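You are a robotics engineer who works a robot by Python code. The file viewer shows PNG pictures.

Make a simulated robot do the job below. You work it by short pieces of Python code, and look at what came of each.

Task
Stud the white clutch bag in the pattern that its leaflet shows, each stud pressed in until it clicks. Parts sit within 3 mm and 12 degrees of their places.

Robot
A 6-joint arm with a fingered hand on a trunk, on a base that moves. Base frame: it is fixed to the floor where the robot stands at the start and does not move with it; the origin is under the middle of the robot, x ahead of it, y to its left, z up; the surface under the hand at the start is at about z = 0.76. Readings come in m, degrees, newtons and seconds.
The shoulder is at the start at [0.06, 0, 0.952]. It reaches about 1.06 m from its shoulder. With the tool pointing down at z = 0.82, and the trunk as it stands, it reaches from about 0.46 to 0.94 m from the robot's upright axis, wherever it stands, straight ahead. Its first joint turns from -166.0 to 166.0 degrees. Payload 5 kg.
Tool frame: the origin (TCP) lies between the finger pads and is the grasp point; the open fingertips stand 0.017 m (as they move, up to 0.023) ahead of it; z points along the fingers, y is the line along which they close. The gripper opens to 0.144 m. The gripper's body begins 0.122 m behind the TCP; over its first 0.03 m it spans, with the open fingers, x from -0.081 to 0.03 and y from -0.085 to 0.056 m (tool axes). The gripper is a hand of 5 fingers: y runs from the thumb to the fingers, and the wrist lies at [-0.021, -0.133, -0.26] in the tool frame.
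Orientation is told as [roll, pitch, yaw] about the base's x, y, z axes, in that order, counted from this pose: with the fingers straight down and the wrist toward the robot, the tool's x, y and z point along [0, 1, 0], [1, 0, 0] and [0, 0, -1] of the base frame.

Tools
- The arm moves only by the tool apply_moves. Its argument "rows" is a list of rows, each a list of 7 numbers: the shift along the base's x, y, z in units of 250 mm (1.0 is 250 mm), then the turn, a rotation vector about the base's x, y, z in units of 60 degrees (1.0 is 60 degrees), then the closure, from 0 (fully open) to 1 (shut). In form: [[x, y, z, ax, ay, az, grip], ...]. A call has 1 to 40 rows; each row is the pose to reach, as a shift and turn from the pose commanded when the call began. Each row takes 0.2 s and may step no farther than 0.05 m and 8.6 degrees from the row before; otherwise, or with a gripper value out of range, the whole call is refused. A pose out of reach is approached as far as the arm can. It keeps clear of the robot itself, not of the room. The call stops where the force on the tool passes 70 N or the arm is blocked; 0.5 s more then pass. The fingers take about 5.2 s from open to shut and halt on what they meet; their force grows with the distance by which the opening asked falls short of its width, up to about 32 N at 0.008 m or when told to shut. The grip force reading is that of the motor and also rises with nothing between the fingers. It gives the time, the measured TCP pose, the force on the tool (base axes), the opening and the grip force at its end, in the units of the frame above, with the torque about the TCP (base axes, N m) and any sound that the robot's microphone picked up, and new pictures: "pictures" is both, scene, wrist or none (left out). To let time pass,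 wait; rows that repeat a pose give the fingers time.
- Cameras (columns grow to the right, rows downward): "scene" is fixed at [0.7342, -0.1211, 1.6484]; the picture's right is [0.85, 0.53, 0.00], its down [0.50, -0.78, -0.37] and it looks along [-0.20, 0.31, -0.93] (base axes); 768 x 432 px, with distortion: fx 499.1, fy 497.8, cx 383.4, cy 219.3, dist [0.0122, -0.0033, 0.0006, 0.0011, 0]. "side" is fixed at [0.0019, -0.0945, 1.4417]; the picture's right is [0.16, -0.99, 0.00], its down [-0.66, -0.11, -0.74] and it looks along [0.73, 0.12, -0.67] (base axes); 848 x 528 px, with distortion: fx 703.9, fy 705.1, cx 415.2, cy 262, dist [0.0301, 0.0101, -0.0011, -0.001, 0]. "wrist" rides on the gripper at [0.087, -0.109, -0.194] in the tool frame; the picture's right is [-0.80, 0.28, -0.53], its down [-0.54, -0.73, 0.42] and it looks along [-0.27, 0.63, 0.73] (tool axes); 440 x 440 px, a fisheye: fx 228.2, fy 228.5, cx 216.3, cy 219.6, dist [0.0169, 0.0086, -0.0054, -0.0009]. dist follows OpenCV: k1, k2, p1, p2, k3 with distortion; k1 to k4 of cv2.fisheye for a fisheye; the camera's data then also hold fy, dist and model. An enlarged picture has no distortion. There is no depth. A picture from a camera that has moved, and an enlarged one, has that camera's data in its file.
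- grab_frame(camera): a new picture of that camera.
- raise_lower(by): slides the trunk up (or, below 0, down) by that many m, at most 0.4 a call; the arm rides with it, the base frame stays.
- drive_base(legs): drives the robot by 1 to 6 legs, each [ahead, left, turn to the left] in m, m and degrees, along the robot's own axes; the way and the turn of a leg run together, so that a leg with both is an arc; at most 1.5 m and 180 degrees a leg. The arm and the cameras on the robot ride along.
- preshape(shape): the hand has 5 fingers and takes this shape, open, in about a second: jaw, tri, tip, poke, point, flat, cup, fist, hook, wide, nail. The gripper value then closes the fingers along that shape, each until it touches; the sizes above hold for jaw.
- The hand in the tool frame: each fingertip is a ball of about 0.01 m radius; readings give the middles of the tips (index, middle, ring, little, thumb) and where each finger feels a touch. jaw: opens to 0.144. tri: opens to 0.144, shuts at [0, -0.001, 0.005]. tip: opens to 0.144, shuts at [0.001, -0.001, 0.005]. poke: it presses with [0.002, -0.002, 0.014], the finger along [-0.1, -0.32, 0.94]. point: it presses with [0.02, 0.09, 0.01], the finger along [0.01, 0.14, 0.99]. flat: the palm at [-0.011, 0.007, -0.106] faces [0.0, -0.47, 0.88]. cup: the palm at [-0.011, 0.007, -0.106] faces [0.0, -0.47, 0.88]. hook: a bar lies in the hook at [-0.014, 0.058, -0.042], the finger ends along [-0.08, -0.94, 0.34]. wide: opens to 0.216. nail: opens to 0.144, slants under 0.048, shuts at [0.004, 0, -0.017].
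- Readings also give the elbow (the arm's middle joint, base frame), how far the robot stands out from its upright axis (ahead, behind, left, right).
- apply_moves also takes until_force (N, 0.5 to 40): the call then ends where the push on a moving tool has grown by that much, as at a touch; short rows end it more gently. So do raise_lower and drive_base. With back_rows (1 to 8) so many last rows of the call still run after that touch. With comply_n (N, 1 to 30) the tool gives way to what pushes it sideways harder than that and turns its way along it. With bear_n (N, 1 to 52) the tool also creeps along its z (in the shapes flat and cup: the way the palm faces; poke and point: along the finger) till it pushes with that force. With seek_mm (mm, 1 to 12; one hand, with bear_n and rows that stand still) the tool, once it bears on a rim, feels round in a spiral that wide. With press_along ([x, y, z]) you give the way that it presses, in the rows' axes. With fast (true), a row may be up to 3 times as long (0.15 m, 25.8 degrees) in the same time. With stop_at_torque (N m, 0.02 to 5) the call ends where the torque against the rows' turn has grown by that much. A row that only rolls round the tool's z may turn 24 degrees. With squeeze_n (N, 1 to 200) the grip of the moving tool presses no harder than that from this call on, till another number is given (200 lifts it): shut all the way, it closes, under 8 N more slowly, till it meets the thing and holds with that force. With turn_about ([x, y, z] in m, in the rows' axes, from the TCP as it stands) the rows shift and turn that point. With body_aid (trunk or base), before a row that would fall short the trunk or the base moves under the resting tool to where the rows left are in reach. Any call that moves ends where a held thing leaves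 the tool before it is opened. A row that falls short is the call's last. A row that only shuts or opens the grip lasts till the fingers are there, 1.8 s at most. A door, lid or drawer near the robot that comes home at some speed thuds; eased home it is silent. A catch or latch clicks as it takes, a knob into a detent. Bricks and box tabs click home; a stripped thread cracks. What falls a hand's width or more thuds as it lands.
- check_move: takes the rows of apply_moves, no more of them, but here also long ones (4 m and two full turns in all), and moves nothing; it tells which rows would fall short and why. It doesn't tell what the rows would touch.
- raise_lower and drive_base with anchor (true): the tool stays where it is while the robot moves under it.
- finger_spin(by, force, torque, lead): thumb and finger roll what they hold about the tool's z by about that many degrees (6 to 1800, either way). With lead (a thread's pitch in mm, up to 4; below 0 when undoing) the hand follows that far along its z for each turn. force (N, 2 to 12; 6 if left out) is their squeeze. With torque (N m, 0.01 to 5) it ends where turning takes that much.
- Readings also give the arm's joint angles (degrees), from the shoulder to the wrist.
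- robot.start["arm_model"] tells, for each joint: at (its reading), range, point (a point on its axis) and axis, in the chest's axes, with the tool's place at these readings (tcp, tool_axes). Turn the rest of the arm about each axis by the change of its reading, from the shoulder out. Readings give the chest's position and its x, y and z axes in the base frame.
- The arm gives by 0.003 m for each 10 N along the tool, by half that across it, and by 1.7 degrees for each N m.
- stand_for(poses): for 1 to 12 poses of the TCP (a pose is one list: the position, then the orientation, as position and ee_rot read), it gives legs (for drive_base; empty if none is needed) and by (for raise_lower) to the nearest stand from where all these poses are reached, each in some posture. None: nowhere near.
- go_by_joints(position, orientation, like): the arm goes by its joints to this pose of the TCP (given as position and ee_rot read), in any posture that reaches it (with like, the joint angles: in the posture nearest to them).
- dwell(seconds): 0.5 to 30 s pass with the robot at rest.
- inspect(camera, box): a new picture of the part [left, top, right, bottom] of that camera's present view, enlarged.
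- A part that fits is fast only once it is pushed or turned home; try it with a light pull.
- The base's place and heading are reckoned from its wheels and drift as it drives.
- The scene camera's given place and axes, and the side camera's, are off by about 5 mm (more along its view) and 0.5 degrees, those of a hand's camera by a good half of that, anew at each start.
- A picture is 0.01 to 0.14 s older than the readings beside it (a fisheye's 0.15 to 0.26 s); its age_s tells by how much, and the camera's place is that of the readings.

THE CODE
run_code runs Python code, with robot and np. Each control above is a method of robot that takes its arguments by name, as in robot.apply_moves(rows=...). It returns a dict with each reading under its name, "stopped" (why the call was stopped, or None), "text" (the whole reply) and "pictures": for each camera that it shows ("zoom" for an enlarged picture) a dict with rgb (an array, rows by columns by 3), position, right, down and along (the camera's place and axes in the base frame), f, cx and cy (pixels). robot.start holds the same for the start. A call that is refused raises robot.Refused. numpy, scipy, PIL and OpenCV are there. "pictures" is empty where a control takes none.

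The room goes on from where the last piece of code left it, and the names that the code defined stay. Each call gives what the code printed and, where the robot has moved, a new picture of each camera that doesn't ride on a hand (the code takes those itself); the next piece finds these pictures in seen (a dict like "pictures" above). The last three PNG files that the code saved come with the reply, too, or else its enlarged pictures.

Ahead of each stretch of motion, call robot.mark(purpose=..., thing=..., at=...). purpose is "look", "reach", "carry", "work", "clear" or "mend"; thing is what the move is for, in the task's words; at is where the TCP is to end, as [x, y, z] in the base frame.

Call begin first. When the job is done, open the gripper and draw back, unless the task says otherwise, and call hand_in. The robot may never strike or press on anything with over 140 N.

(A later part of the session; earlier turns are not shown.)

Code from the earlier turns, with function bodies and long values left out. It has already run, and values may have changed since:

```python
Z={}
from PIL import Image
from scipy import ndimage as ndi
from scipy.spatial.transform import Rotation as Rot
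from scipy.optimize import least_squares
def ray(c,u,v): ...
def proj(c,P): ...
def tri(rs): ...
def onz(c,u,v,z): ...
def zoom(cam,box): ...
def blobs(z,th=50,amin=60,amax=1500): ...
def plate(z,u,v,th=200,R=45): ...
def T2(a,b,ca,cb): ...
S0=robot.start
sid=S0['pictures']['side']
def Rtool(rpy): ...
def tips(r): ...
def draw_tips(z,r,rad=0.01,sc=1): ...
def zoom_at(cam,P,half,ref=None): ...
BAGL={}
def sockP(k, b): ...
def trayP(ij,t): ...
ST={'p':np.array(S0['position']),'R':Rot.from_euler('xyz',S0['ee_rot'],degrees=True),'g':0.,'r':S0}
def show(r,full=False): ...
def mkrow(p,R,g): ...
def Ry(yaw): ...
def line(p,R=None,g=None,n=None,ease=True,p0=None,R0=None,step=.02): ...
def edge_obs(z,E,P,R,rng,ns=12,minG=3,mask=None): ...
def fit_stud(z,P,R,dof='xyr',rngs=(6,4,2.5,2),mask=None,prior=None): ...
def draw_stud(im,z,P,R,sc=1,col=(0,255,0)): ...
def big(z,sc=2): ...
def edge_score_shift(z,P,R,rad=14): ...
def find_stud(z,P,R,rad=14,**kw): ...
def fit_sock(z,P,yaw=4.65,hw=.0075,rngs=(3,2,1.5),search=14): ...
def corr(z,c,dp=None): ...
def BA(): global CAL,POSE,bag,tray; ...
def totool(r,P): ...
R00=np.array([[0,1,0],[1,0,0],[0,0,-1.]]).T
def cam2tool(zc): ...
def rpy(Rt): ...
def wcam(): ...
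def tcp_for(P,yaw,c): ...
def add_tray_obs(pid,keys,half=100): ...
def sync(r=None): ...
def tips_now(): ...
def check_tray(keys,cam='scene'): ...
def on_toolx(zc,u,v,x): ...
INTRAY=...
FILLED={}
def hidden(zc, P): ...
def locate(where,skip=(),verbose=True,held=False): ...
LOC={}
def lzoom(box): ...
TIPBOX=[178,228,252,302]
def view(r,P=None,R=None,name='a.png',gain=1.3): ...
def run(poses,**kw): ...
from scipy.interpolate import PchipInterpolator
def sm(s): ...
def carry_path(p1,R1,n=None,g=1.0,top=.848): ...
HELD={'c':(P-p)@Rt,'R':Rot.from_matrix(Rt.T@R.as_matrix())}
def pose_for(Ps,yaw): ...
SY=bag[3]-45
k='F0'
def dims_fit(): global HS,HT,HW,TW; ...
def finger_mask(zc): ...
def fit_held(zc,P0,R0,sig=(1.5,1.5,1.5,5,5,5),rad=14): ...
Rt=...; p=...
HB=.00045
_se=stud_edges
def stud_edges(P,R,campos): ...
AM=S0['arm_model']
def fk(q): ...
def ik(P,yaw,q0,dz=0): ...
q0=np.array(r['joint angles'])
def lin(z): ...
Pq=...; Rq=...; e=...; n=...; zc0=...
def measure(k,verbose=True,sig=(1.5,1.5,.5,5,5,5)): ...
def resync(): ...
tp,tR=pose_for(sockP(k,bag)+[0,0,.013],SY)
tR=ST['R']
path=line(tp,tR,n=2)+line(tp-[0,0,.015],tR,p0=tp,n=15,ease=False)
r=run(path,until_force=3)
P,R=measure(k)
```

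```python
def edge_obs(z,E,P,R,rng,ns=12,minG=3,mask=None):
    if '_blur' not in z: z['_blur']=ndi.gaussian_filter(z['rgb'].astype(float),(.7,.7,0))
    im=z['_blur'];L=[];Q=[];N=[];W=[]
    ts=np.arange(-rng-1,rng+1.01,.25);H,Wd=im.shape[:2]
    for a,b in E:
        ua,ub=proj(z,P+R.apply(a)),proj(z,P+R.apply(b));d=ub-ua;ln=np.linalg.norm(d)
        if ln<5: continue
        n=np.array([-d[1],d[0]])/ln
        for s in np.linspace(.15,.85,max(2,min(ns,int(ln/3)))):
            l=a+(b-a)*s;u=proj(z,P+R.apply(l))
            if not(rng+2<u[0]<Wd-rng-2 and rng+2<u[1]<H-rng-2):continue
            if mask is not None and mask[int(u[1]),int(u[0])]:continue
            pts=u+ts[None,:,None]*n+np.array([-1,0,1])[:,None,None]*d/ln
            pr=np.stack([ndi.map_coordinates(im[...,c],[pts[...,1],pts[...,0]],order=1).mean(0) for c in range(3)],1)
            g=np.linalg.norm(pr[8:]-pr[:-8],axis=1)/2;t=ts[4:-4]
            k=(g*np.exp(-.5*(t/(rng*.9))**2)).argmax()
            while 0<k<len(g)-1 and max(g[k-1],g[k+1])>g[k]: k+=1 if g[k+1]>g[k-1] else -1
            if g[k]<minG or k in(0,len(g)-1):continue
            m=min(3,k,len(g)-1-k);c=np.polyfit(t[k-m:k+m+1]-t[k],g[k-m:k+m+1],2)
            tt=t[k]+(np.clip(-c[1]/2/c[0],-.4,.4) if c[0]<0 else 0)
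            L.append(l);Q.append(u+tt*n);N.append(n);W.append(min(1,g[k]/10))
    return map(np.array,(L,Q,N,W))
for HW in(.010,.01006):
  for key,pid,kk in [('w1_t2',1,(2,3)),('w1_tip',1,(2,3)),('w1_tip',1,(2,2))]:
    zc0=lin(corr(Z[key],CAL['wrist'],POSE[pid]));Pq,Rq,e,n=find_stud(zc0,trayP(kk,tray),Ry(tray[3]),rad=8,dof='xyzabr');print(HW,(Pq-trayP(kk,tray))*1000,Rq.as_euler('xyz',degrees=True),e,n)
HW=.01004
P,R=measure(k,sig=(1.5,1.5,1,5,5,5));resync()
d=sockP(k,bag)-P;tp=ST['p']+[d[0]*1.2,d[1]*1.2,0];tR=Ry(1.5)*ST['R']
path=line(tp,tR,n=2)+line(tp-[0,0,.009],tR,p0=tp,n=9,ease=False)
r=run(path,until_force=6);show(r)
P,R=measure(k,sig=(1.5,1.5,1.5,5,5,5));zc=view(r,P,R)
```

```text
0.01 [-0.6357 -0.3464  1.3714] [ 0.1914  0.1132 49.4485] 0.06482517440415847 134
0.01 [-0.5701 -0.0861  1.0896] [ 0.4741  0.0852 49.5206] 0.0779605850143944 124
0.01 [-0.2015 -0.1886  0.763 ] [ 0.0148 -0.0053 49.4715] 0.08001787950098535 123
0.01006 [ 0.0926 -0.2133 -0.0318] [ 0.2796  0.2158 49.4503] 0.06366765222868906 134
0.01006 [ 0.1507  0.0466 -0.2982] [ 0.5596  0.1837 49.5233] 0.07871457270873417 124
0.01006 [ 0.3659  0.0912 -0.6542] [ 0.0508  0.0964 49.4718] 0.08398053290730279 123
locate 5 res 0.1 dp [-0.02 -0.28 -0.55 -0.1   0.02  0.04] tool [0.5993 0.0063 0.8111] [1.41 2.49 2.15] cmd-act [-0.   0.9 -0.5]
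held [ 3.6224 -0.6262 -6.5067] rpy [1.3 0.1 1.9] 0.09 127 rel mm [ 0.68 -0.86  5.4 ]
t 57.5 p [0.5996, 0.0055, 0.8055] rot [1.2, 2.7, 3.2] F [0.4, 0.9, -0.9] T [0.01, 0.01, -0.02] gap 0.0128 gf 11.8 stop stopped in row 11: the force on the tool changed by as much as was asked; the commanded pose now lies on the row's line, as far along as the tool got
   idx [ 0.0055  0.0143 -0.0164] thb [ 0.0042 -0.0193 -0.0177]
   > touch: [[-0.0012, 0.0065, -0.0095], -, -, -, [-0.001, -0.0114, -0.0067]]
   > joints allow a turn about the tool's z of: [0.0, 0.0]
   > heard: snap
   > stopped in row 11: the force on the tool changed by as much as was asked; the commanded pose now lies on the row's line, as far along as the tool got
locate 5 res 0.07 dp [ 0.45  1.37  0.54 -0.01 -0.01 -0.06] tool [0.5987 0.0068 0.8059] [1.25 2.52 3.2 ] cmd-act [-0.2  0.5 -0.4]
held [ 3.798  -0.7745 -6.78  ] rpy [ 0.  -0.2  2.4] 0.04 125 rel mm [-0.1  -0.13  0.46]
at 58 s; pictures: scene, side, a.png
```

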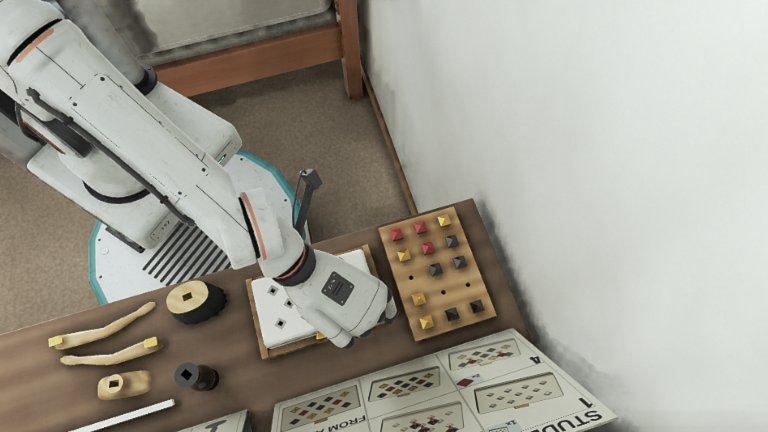

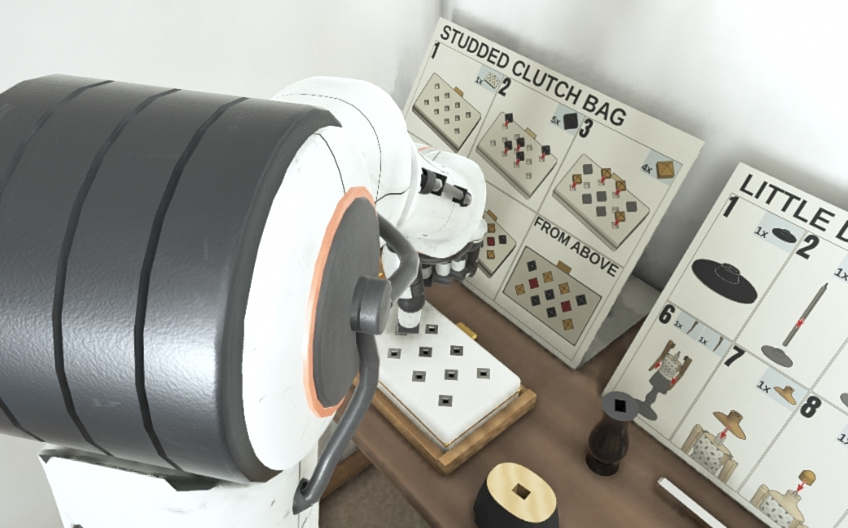

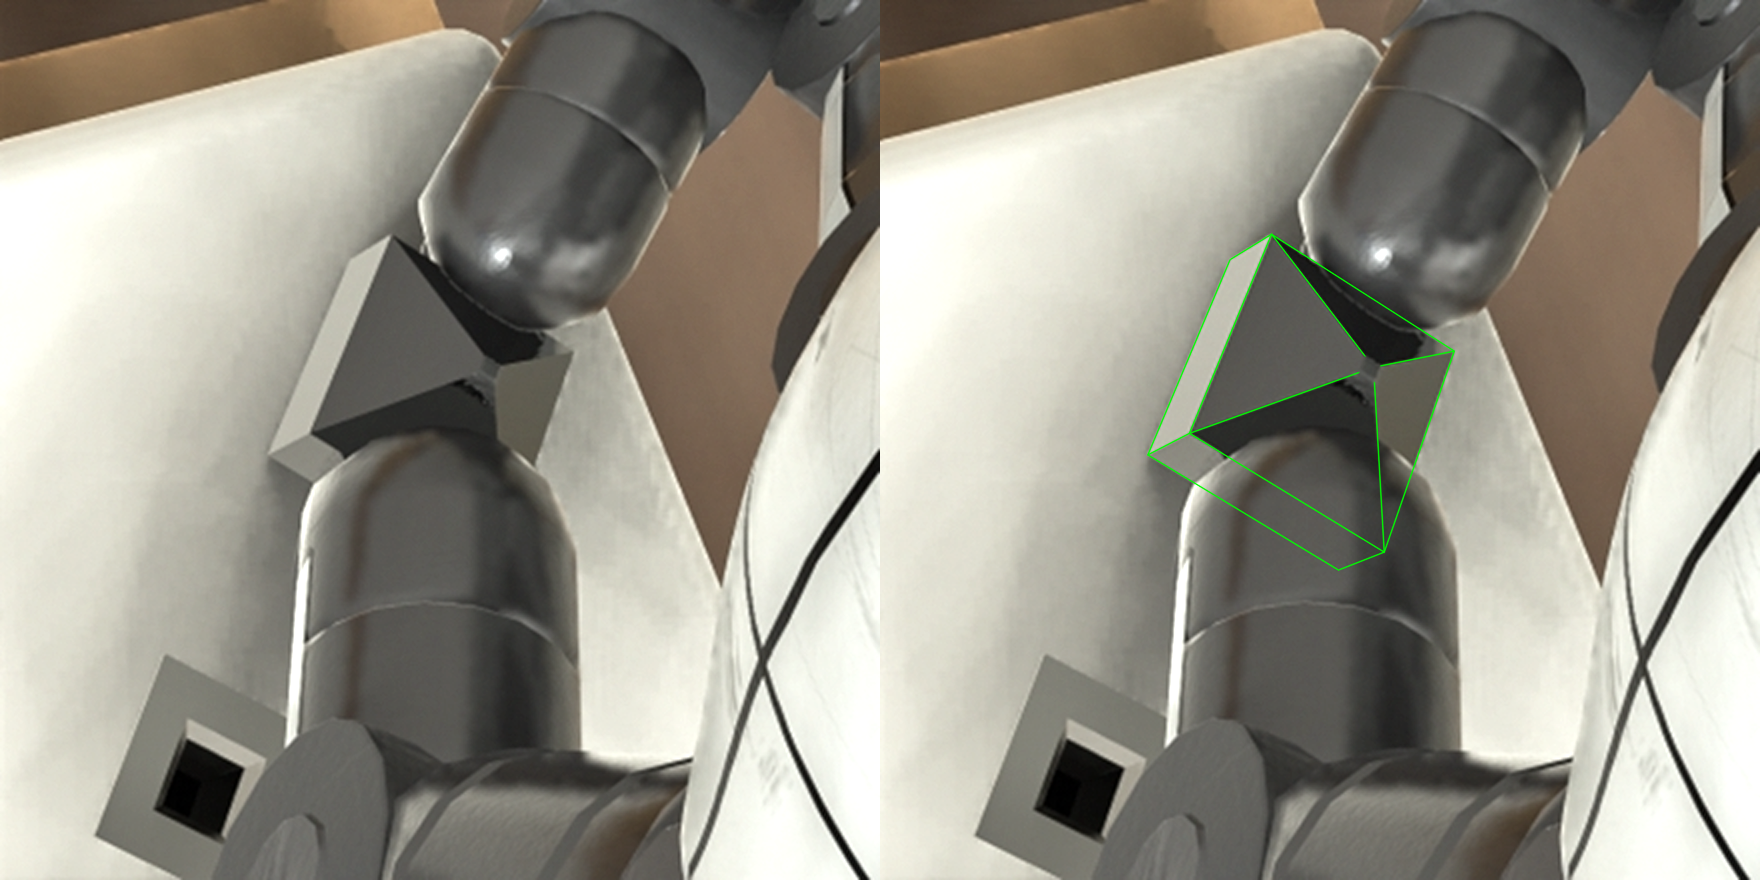

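```python
import scipy.optimize as so
def least_squares(fun,x0,**kw):
    x0=np.array(x0,float);f=so.least_squares(lambda d:fun(x0+d),np.zeros(len(x0)),**kw);f.x=f.x+x0;return f
resync()
robot.mark(purpose='work',thing='black stud',at=list(ST['p']+[0,0,.001]))
r=run(line(ST['p']+[0,0,.003],n=6,ease=False),until_force=2.5);show(r)
P,R=measure(k,sig=(1.5,1.5,1.5,5,5,5))
```

```text
t 58.8 p [0.5983, 0.0061, 0.8063] rot [1.2, 2.6, 3.2] F [0.6, 0.1, -1.7] T [-0.01, -0.01, -0.01] gap 0.0122 gf 11.7 stop stopped in row 4: the force on the tool changed by as much as was asked; the commanded pose now lies on the row's line, as far along as the tool got
   idx [ 0.0032  0.015  -0.0163] thb [ 0.0042 -0.0193 -0.0177]
   > touch: [[-0.0004, 0.0084, -0.0092], -, -, -, [-0.0013, -0.0119, -0.0078]]
   > joints allow a turn about the tool's z of: [0.0, 0.0]
   > stopped in row 4: the force on the tool changed by as much as was asked; the commanded pose now lies on the row's line, as far along as the tool got
locate 5 res 0.1 dp [ 0.51 -0.8  -0.41 -0.09 -0.02 -0.18] tool [0.5987 0.0069 0.8061] [1.31 2.61 3.01] cmd-act [ 0.1 -0.1  0.2]
held [ 3.6711 -0.7127 -6.5401] rpy [-0.  -0.1  2.4] 0.03 126 rel mm [-0.07 -0.14  0.4 ]
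at 59 s; pictures: scene, side, 159_zoom.png, 160_zoom.png
```

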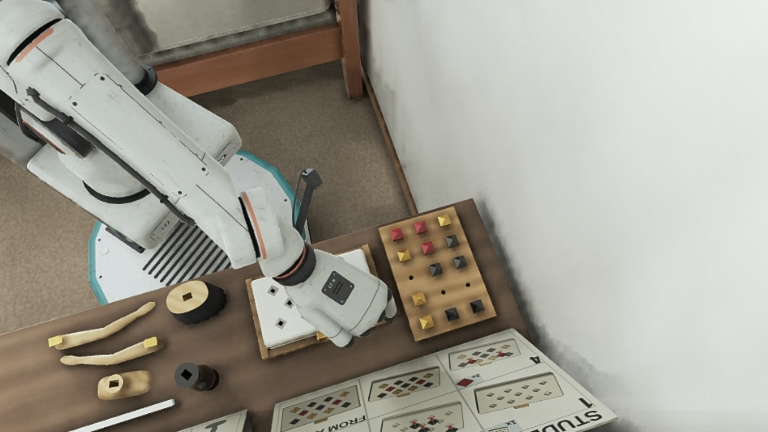

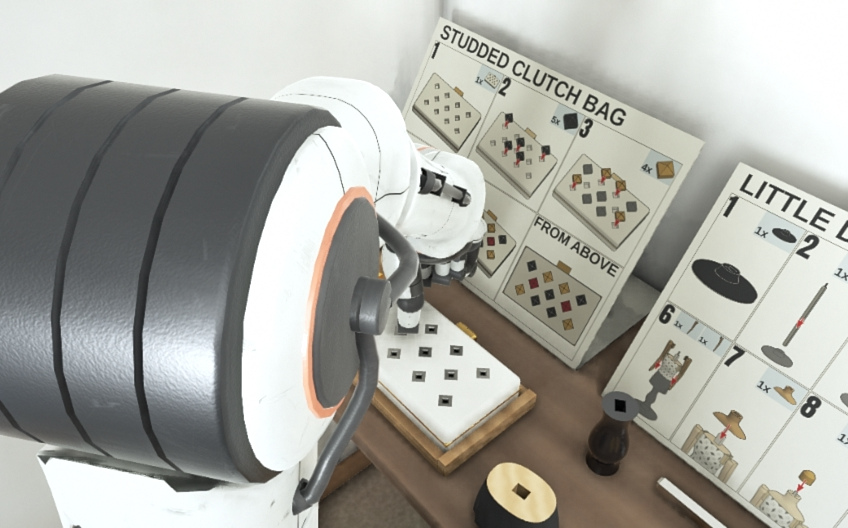

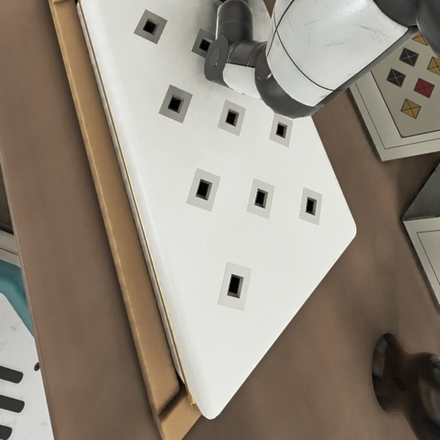

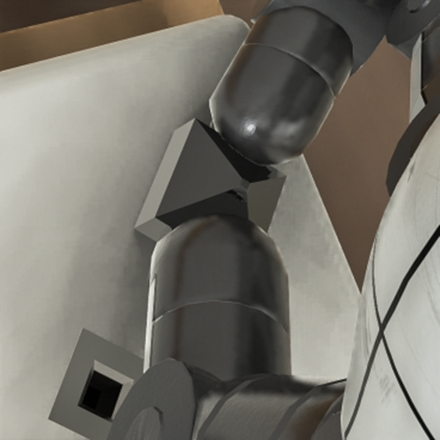

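```python
def RH(yaw,tilt=0): return Ry(yaw)*Rot.from_euler('y',-tilt,degrees=True)   # tilt>0 raises the index side
GC=np.array([.003,-.0005,-.007])   # the stud's foot in the tool frame at the grasp
def grasp_pose(ij,dyaw=0,tilt=0,c=GC):
    R=RH(tray[3]+dyaw,tilt);return trayP(ij,tray)-R.as_matrix()@R00@c,R
def back_path(p1,R1,g,top=.842):
    p0,R0=ST['p'].copy(),ST['R'];d=np.linalg.norm((p1-p0)[:2]);n=int(max(10,np.ceil(d/.02)))
    rv=(R1*R0.inv()).as_rotvec();out=[]
    zf=PchipInterpolator([0,.2,.55,.8,1],[p0[2],top,top,top-.02,p1[2]])
    for i in range(1,n+1):
        t=i/n;s_=sm(t/.92);q=p0+(p1-p0)*s_;q[2]=zf(t);out.append((q,Rot.from_rotvec(rv*s_)*R0,g))
    return out
def release(thing,g=.8):
    p0=ST['p'].copy();robot.mark(purpose='clear',thing=thing,at=list(p0+[0,0,.02]))
    return run([(p0,ST['R'],g)]+[(p0+[0,0,h],ST['R'],g) for h in(.003,.011,.02)])
def check_bag():
    for cam,box in(('side',[340,285,510,415]),('scene',[240,250,400,360])):
        zc=corr(zoom(cam,box),CAL[cam]);out={}
        for kk in BAGL:
            try:
                if kk in FILLED: P,R,e,n=find_stud(zc,sockP(kk,bag),Ry(SY),rad=6)
                else: P,e,n=fit_sock(zc,sockP(kk,bag),SY,search=6)
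                if e<.2 and n>28: out[kk]=list(np.round((P-sockP(kk,bag))[:2]*1000,1).tolist())
            except Exception: pass
        print(cam,out)
resync()
zs=corr(zoom_at('side',ST['p']+[-.05,0,.03],30,sid),CAL['side']);zw=lzoom([165,270,265,370]);PT=(LOC['p'].copy(),LOC['Rt'].copy())
Image.fromarray(zs['rgb']).save('b.png');Image.fromarray(big(zw)).save('c.png')
r=release('black stud');show(r);FILLED[k]='black'
ij=(1,2);gp,gR=grasp_pose(ij,0,4)
robot.mark(purpose='reach',thing='black stud',at=list(gp))
r=run(back_path(gp+[0,0,.018],gR,.8));show(r)
p,Rt=locate('tray',skip=[ij]);zc=view(r,trayP(ij,tray),Ry(tray[3]));check_bag()
```

```text
t 61.2 p [0.5995, 0.0063, 0.826] rot [1.2, 2.6, 3.2] F [0.2, -0.8, 0.5] T [-0.02, 0.01, 0.0] gap 0.0293 gf 0.1 stop None
   idx [ 0.0041  0.0245 -0.0162] thb [ 0.0028 -0.0265 -0.0181]
   > joints allow a turn about the tool's z of: [0.0, 0.0]
t 63.6 p [0.6832, 0.1326, 0.7865] rot [0.0, -3.9, 49.4] F [-0.1, -0.3, 0.1] T [0.01, -0.03, -0.02] gap 0.0293 gf 0.1 stop None
   idx [ 0.0041  0.0245 -0.0162] thb [ 0.0028 -0.0265 -0.0181]
   > joints allow a turn about the tool's z of: [30.0, -80.0]
locate 6 res 0.1 dp [ 1.21 -1.55  1.78 -0.08 -0.02 -0.01] tool [0.6835 0.1336 0.7882] [ 0.1  -4.02 49.5 ] cmd-act [ 0.1  1.5 -1.1]
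side {'F1': [-0.2, 0.4], 'N1': [-0.4, 0.2], 'F2': [-0.1, 0.3], 'N2': [-0.3, 0.1], 'F3': [-0.0, 0.2], 'N3': [-0.2, 0.0], 'M0': [-0.3, 0.4], 'M1': [-0.2, 0.3], 'M2': [-0.1, 0.2]}
scene {'F0': [-0.4, 0.5], 'F1': [-0.2, 0.3], 'F2': [-0.1, 0.3], 'N2': [-0.2, 0.1], 'F3': [-0.0, 0.2], 'N3': [-0.1, 0.0], 'M1': [-0.2, 0.2], 'M2': [-0.1, 0.1]}
at 64 s; pictures: scene, side, b.png, c.png, a.png
```

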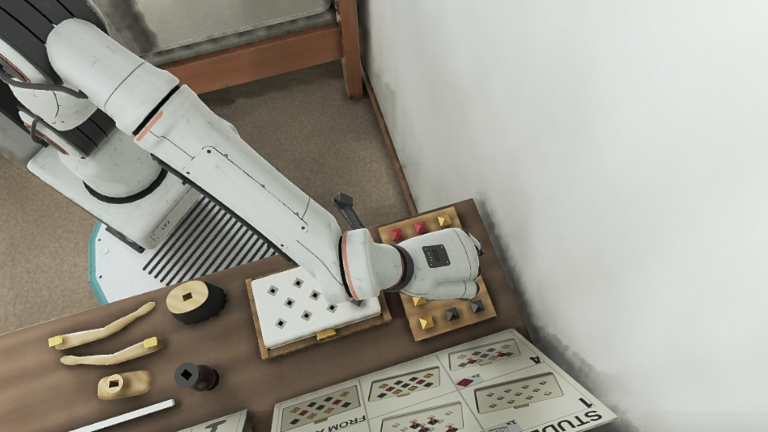

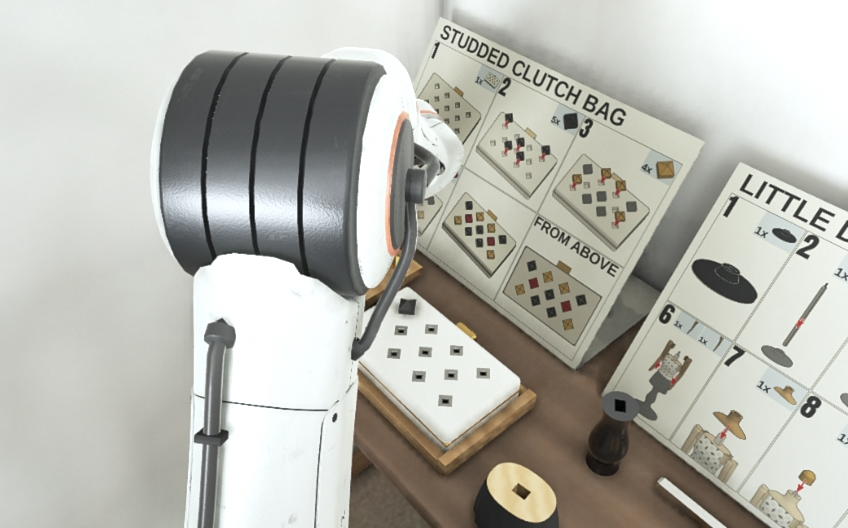

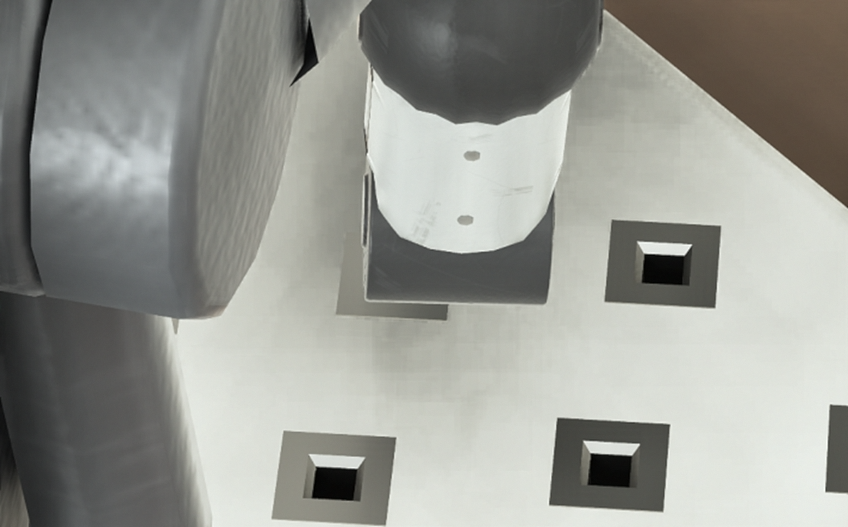

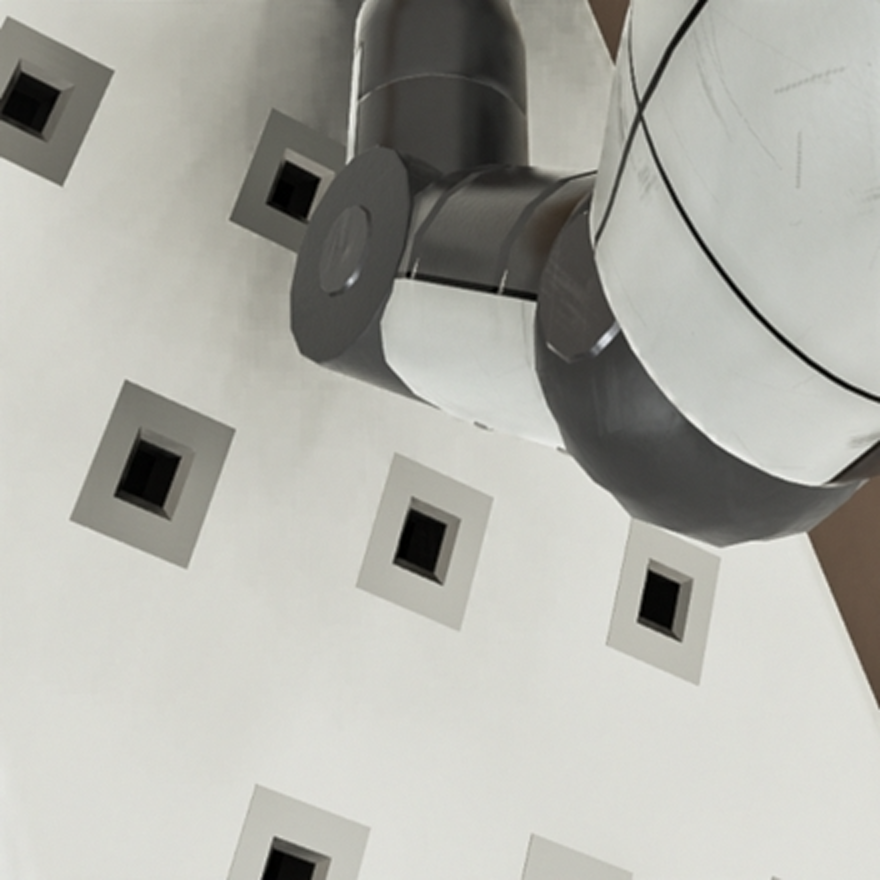

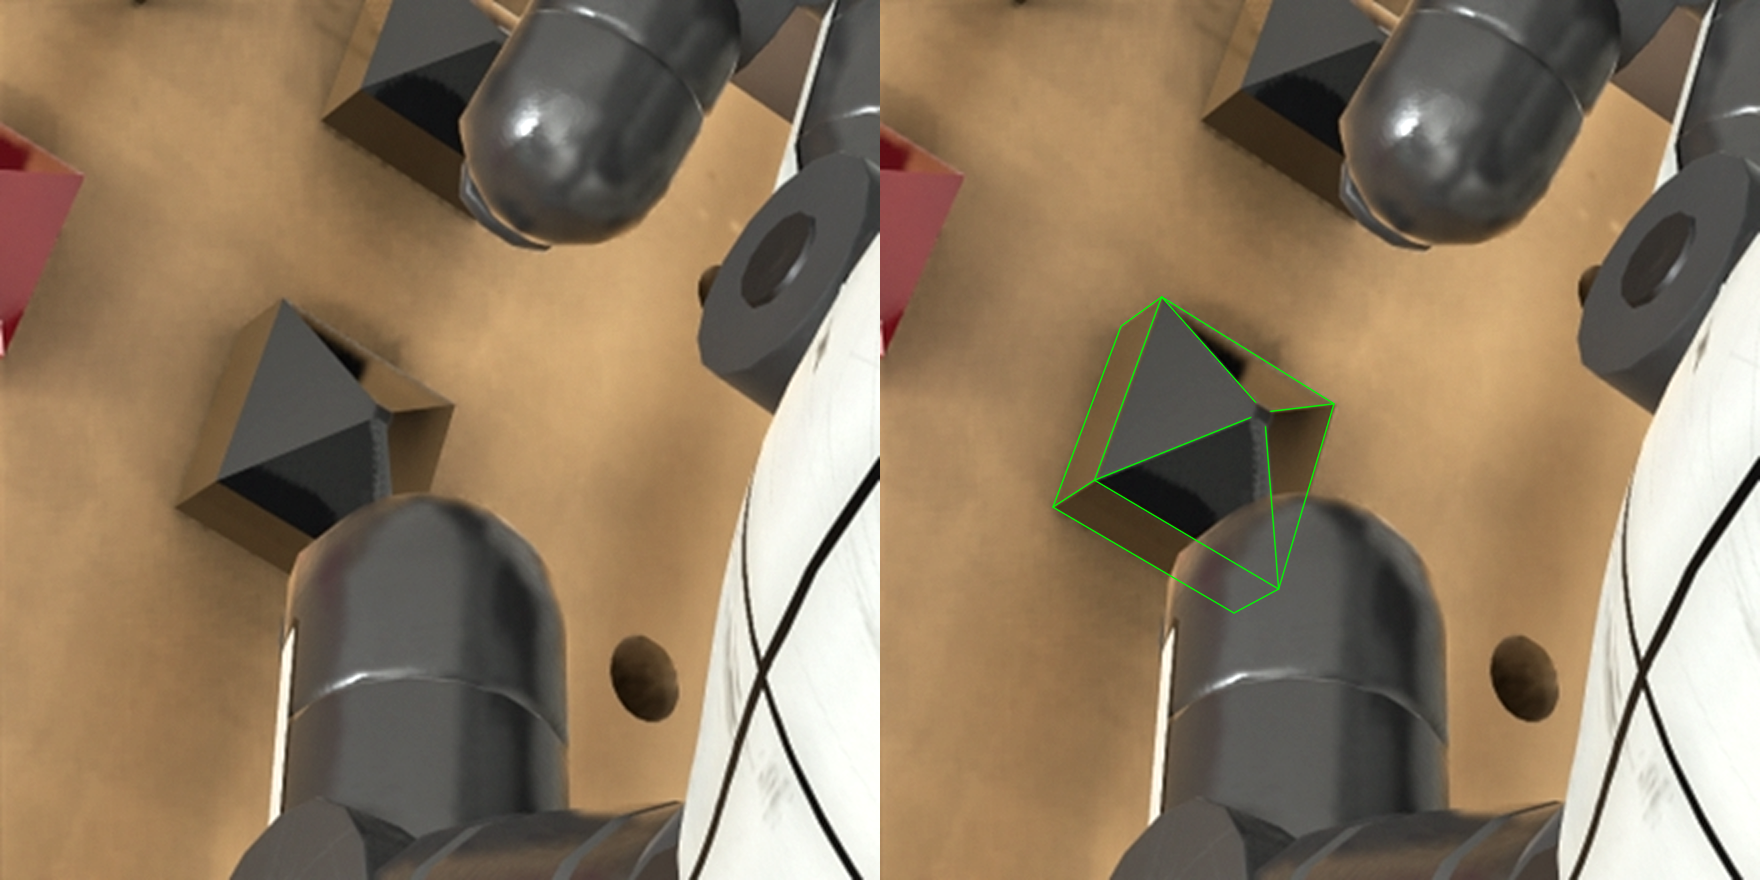

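```python
q,e=tri([ray(zs,366,210),ray(zw,345/2,250/2)]);print('IP pin',(q-PT[0])@PT[1],e,'above bag',q[2]-bag[2])
q,e=tri([ray(zs,466,220),ray(zw,482/2,427/2)]);print('rivet',(q-PT[0])@PT[1],e)
resync()
path=[(gp+[0,0,h],gR,.8) for h in(.015,.010,.006,.004,.0025,.001,0)]
r=run(path,until_force=2.5);show(r)
p,Rt=locate('tray',skip=[ij]);print('stud in tool',(trayP(ij,tray)-p)@Rt);zc=view(r,trayP(ij,tray),Ry(tray[3]))
```

```text
IP pin [ 0.0107 -0.0504 -0.03  ] [np.float64(0.00030029745497536493), np.float64(0.00030029745497545693)] above bag 0.026241177310683095
rivet [-0.0038 -0.0644 -0.0437] [np.float64(0.0002237487473719553), np.float64(0.0002237487473720242)]
t 65.2 p [0.6838, 0.1361, 0.774] rot [-0.1, -4.2, 49.3] F [-0.2, -0.4, 2.0] T [0.09, -0.03, -0.01] gap 0.0288 gf 0.1 stop stopped in row 5: the force on the tool changed by as much as was asked; the commanded pose now lies on the row's line, as far along as the tool got
   idx [ 0.0037  0.0252 -0.0151] thb [ 0.0028 -0.0265 -0.0181]
   > touch: [[0.004, 0.0442, -0.0119], -, -, -, -]
   > joints allow a turn about the tool's z of: [30.0, -80.0]
   > stopped in row 5: the force on the tool changed by as much as was asked; the commanded pose now lies on the row's line, as far along as the tool got
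locate 6 res 0.07 dp [-0.93 -1.19 -0.06  0.01 -0.02 -0.11] tool [0.6846 0.1358 0.7726] [ 0.13 -4.27 49.35] cmd-act [-1.  -0.7  1.4]
stud in tool [ 0.0033 -0.0019 -0.0036]
at 65 s; pictures: scene, side, a.png
```

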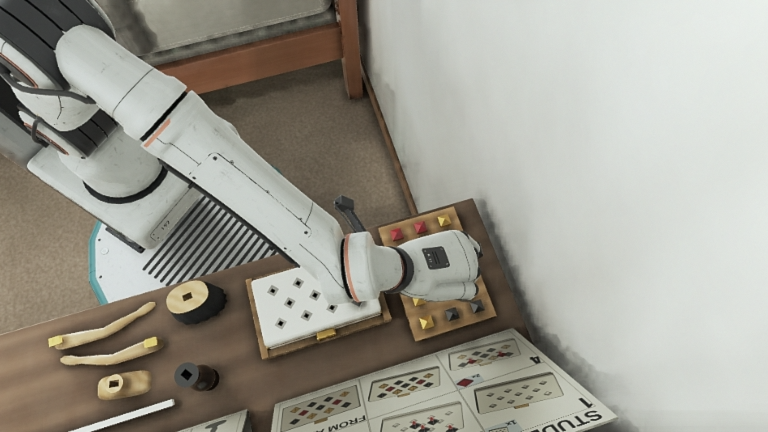

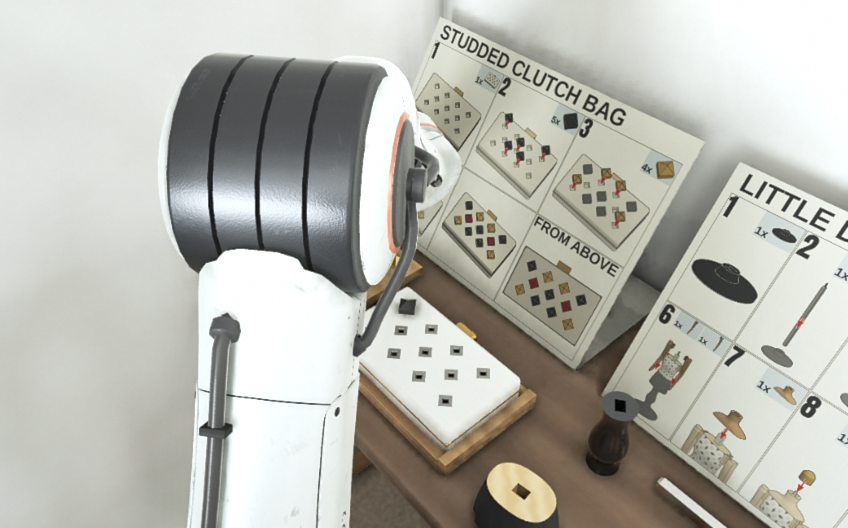

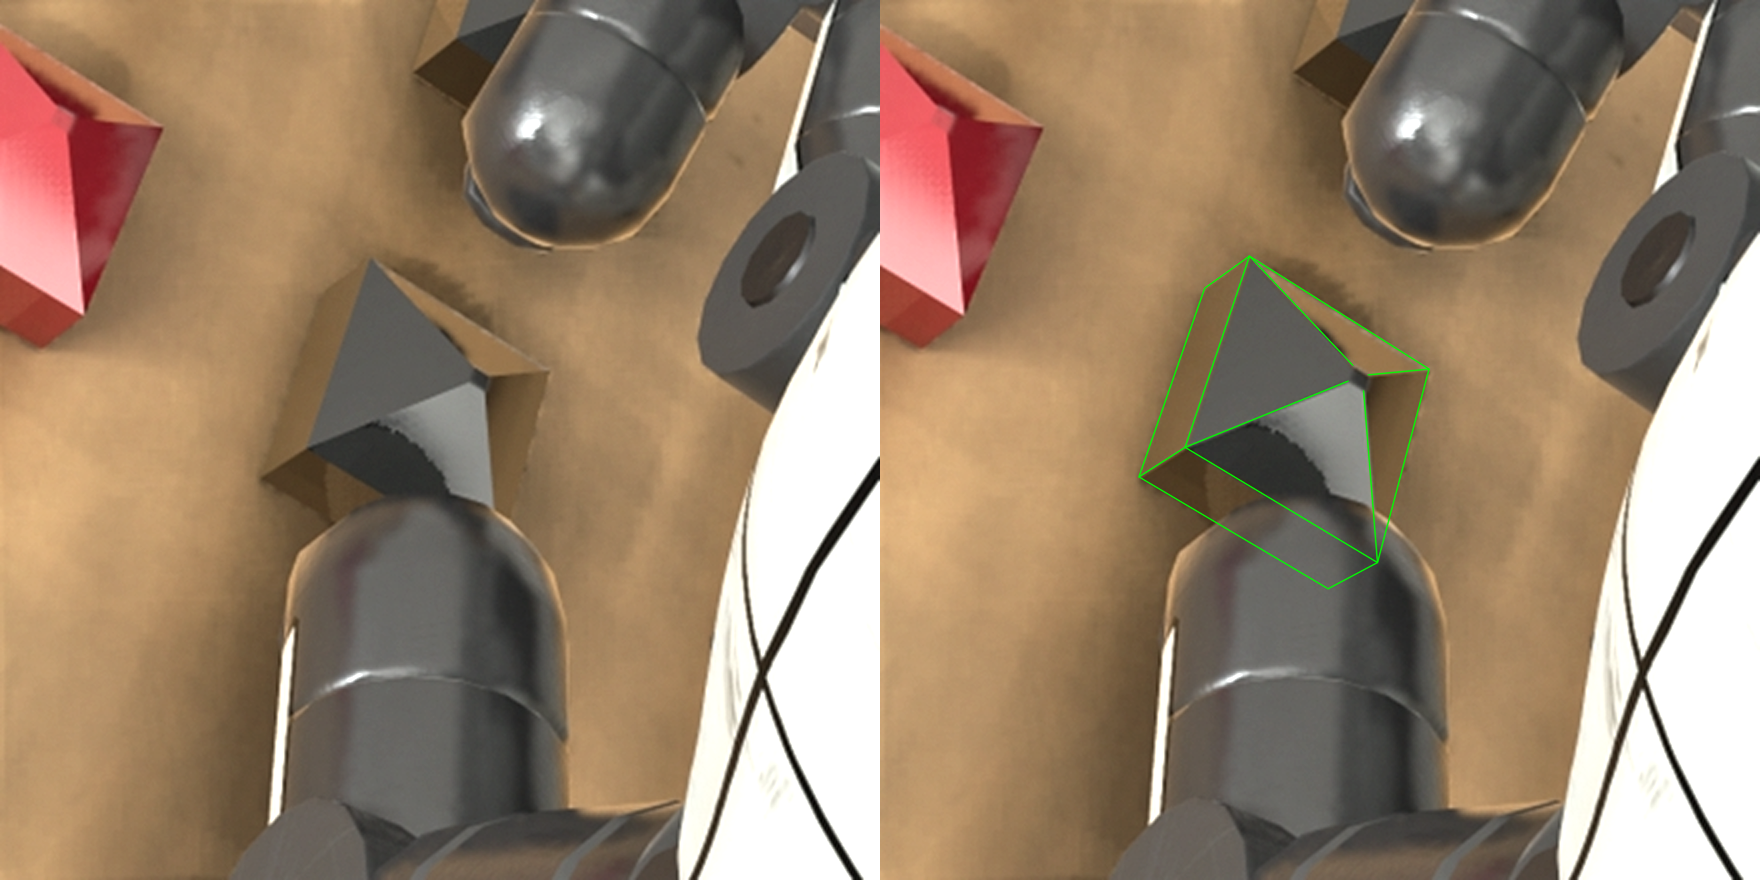

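```python
resync()
gp,gR=grasp_pose(ij,12,4)
pa=line(gp+[0,0,.003],gR,n=4);pa=[(q+[0,0,h],R_,g_) for (q,R_,g_),h in zip(pa,(.0008,.001,.0003,-.001))]+[(gp+[0,0,.001],gR,.8),(gp,gR,.8)]
r=run(pa,until_force=3);show(r)
p,Rt=locate('tray',skip=[ij]);c=(trayP(ij,tray)-p)@Rt;print('stud in tool',c)
def grip(ij,sq=12):
    r=run([(ST['p'],ST['R'],1.0)]*3,squeeze_n=sq);show(r)
    p,Rt=locate('tray',skip=[ij]);zc=lin(lzoom(TIPBOX));best=None
    for dy in(0,.5,1):
        o=fit_held(zc,trayP(ij,tray),Ry(tray[3]+dy*(rpy(Rt)[2]-tray[3])),sig=(1.5,1.5,.7,5,5,10))
        if best is None or o[3]/(o[2]+.15)>best[3]/(best[2]+.15):best=o
    P,R,e,n,C=best
    HELD.update(c=(P-p)@Rt,R=Rot.from_matrix(Rt.T@R.as_matrix()))
    print('gripped',HELD['c']*1000,'rpy',np.round(R.as_euler('xyz',degrees=True),1),round(e,2),n,'rel',np.round((P-trayP(ij,tray))*1000,1))
    view(r,P,R);resync();return r
if c[2]<-.0058: r=grip(ij)
```

```text
t 67.1 p [0.6843, 0.1354, 0.7726] rot [-0.2, -3.9, 61.8] F [-0.2, 0.5, 0.6] T [0.02, -0.06, 0.04] gap 0.0284 gf 0.0 stop stopped in row 6: the force on the tool changed by as much as was asked; the commanded pose now lies on the row's line, as far along as the tool got
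   idx [ 0.003   0.0248 -0.0147] thb [ 0.0028 -0.0265 -0.0181]
   > joints allow a turn about the tool's z of: [40.0, -70.0]
   > stopped in row 6: the force on the tool changed by as much as was asked; the commanded pose now lies on the row's line, as far along as the tool got
locate 6 res 0.14 dp [ 0.1  -0.36 -0.43  0.   -0.03 -0.02] tool [0.6835 0.135  0.7709] [-0.14 -3.93 61.8 ] cmd-act [0.3 0.7 1.7]
stud in tool [ 0.0031  0.0001 -0.0052]
at 67 s; pictures: scene, side, 179_zoom.png
```

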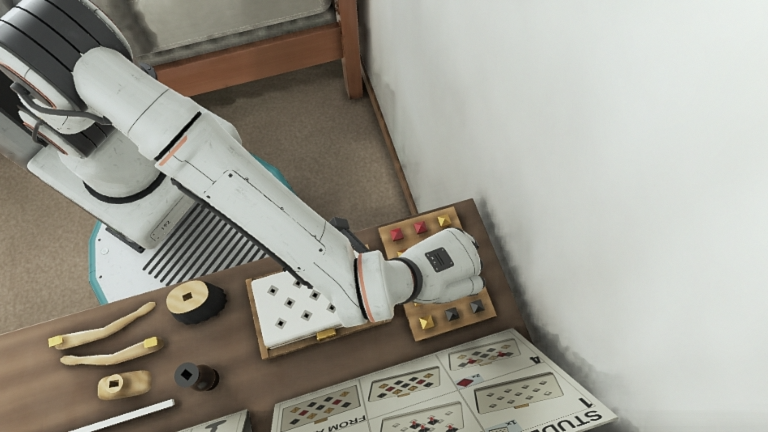

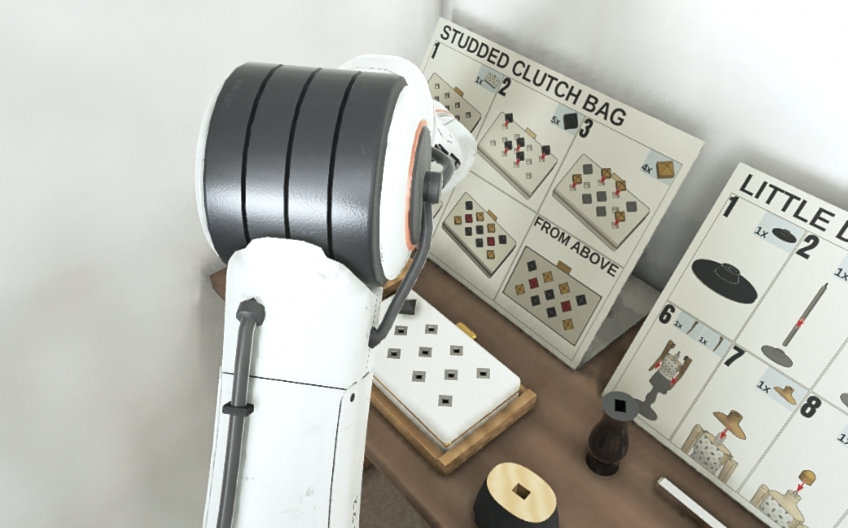

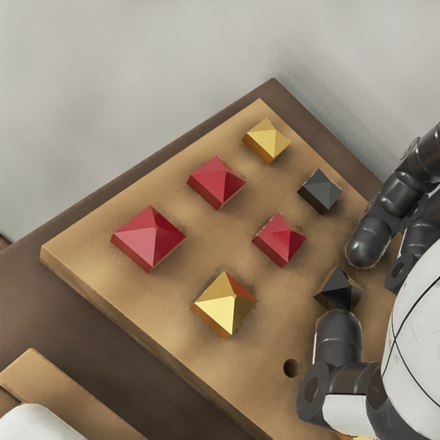

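```python
def grip(ij,sq=12,dz=0):
    q=ST['p']+[0,0,dz]
    r=run([(q,ST['R'],1.0)]*(3 if dz==0 else 4),squeeze_n=sq);show(r)
    p,Rt=locate('tray',skip=[ij]);zc=lin(lzoom(TIPBOX));best=None
    for dy in(0,.5,1):
        o=fit_held(zc,trayP(ij,tray),Ry(tray[3]+dy*(rpy(Rt)[2]-tray[3])),sig=(1.5,1.5,.7,5,5,10))
        if best is None or o[3]/(o[2]+.15)>best[3]/(best[2]+.15):best=o
    P,R,e,n,C=best
    HELD.update(c=(P-p)@Rt,R=Rot.from_matrix(Rt.T@R.as_matrix()))
    print('gripped',HELD['c']*1000,'rpy',np.round(R.as_euler('xyz',degrees=True),1),round(e,2),n,'rel',np.round((P-trayP(ij,tray))*1000,1))
    view(r,P,R);resync();return r
resync();r=grip(ij,dz=-.0012)
```

```text
t 68.4 p [0.6823, 0.1344, 0.7699] rot [-0.2, -3.8, 61.6] F [0.8, 0.5, 3.6] T [-0.04, 0.03, 0.04] gap 0.0148 gf 5.3 stop None
   idx [ 0.0041  0.0164 -0.0164] thb [ 0.0039 -0.0198 -0.0177]
   > mean force: [-0.2, 0.98, 2.09]
   > touch: [[0.0032, 0.0091, -0.0102], -, -, -, [-0.0021, -0.0114, -0.0071]]
   > joints allow a turn about the tool's z of: [40.0, -70.0]
locate 6 res 0.17 dp [ 0.75 -0.43 -0.61  0.04 -0.14 -0.07] tool [0.6833 0.1353 0.7704] [-0.08 -3.85 61.83] cmd-act [ 0.2 -0.3 -0.7]
gripped [ 2.705  -0.5558 -5.7751] rpy [-0.1 -0.1 56.1] 0.06 110 rel [-0.2 -0.5  0. ]
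at 68 s; pictures: scene, side, a.png
```

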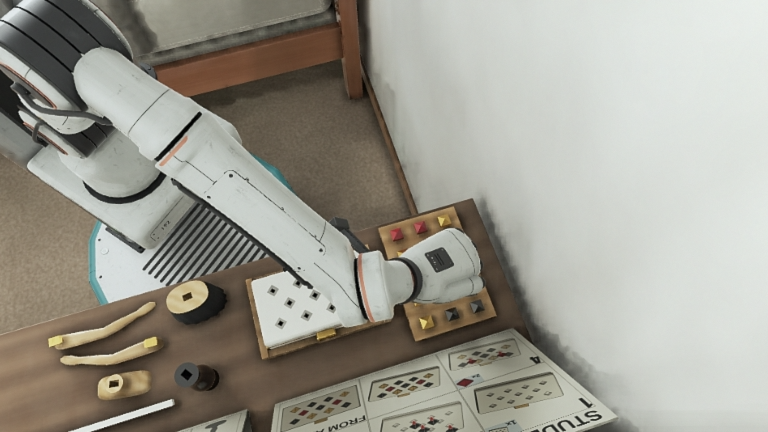

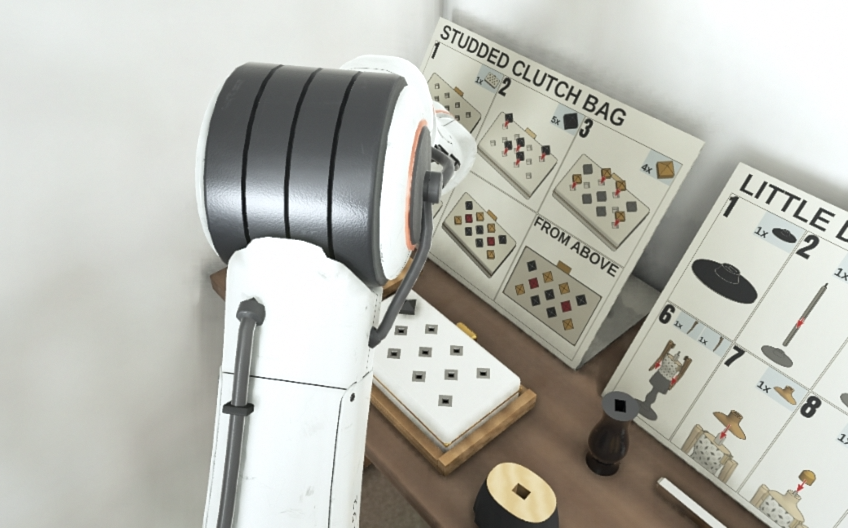

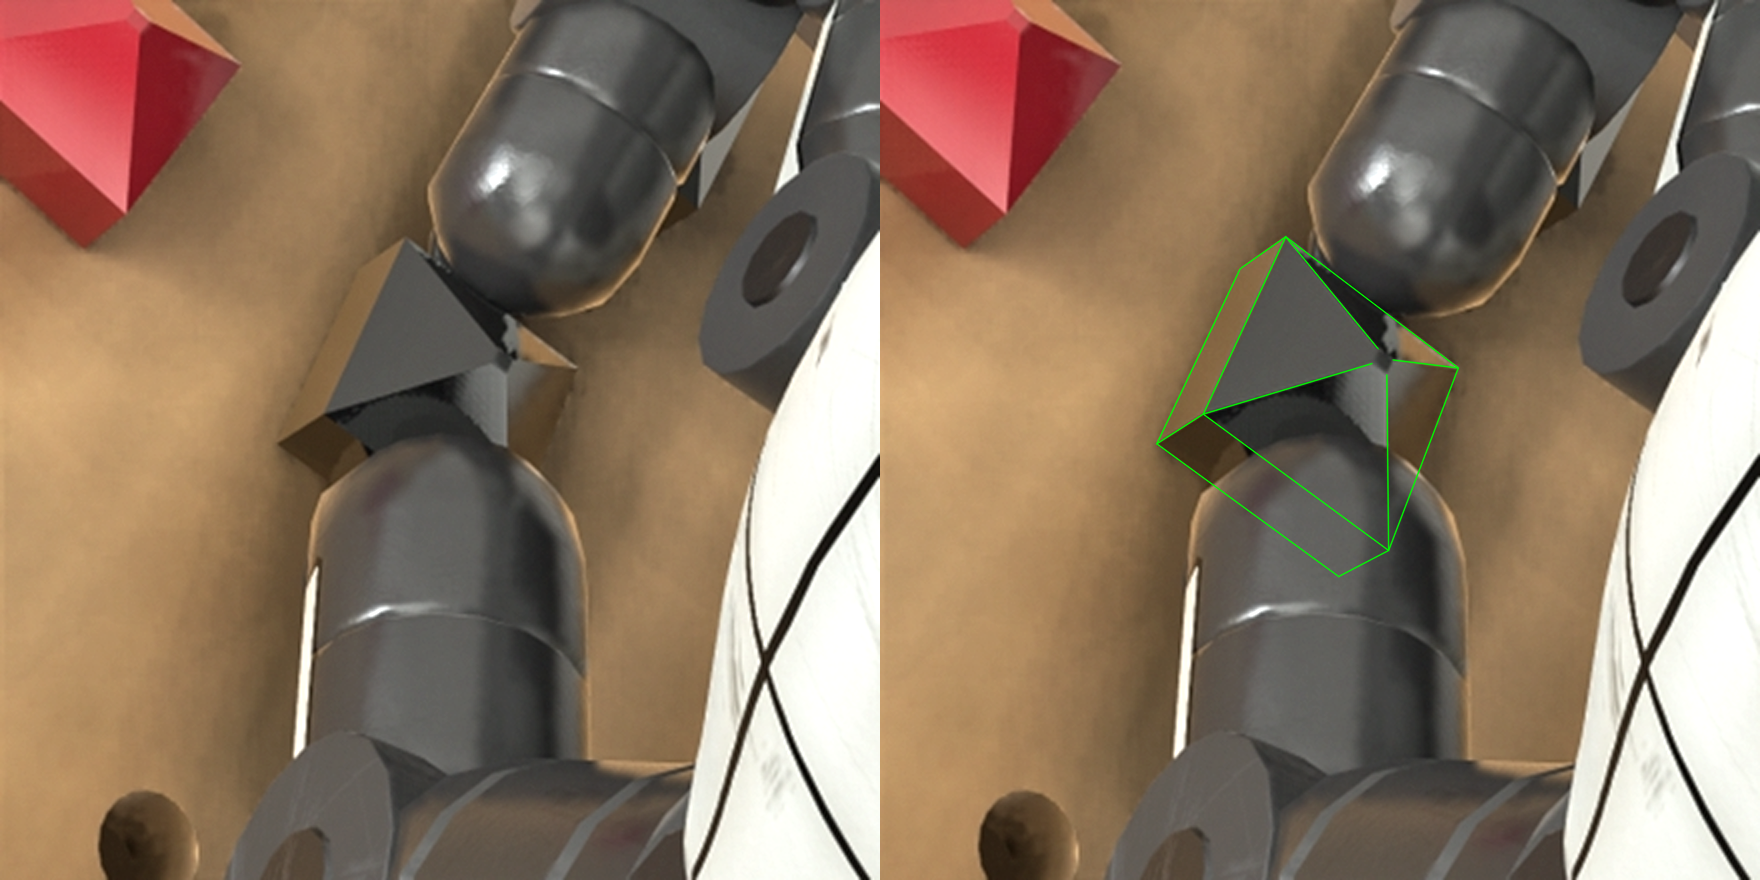

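```python
def carry(k,thing,yaw=0,ff=(-.0003,-.002,-.001),h=.016):
    tp,tR=pose_for(sockP(k,bag)+[0,0,h],SY+yaw);HELD['yaw']=SY+yaw
    robot.mark(purpose='carry',thing=thing,at=list(tp-[0,0,h]))
    tp=tp+ff
    pa=carry_path(tp+[0,0,.016],tR,top=.85)+[(tp+[0,0,.005],tR,1.),(tp,tR,1.)]
    r=run(pa);show(r)
    P,R=measure(k,sig=(1.5,1.5,1,6,6,8));view(r,P,R);resync();return r
def aim(k,h,rot=True,gain=1.):
    """pose that puts the pin's tip over the socket with the stud's foot h above the bag"""
    tR=pose_for(np.zeros(3),HELD['yaw'])[1] if rot else ST['R']
    Rt=tR.as_matrix()@R00;pin=HELD['c']+HELD['R'].apply([0,0,-.006])
    tp=sockP(k,bag)+[0,0,h-.006]-Rt@pin
    if not rot: tp[:2]=ST['p'][:2]+gain*(tp-ST['p'])[:2]
    return tp,tR
def pin_off(k): return (HELD['P']+HELD['Rw'].apply([0,0,-.006])-sockP(k,bag))[:2]*1000
def lineup(k,h=.0095):
    ang=np.degrees((HELD['Rw']*Ry(HELD['yaw']).inv()).magnitude())
    tp,tR=aim(k,h,rot=ang>1.5)
    r=run(line(tp,tR,n=3));print('F',r['force'],r['stopped'])
    P,R=measure(k,sig=(1,1,.7,5,5,5));view(r,P,R);resync();print('pin off',pin_off(k));return r
del INTRAY[ij]
k='M1';r=carry(k,'black stud')
if HELD['e']<.2 and HELD['n']>80 and not r['stopped']: r=lineup(k)
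```

```text
t 72.3 p [0.534, -0.0257, 0.8217] rot [-0.2, -3.6, 10.1] F [0.6, -0.8, 0.3] T [0.02, -0.01, 0.0] gap 0.0117 gf 5.8 stop None
   idx [ 0.003   0.0153 -0.0153] thb [ 0.0023 -0.0198 -0.0164]
   > touch: [[-0.0014, 0.0083, -0.0071], -, -, -, [-0.002, -0.0117, -0.007]]
   > joints allow a turn about the tool's z of: [0.0, -100.0]
locate 6 res 0.1 dp [ 0.85  0.44  0.48  0.06 -0.05 -0.14] tool [ 0.5343 -0.0244  0.8217] [ 0.03 -3.58 10.01] cmd-act [-0.  -0.8 -0.1]
held [ 2.5618 -0.722  -4.0293] rpy [-5.3  0.5  7. ] 0.07 131 rel mm [-0.3  -1.33 13.37]
F [0.2, 1.1, 0.0] None
locate 5 res 0.15 dp [ 0.08 -0.34  0.57 -0.01 -0.01 -0.03] tool [ 0.5355 -0.0229  0.8176] [ 5.3  -4.6   7.02] cmd-act [-1.   0.1  0.1]
held [ 2.5232 -0.6408 -3.8852] rpy [-0.2 -0.3  4.5] 0.06 132 rel mm [ 1.11 -0.12  9.27]
pin off [ 1.1466 -0.1408]
at 73 s; pictures: scene, side, a.png
```

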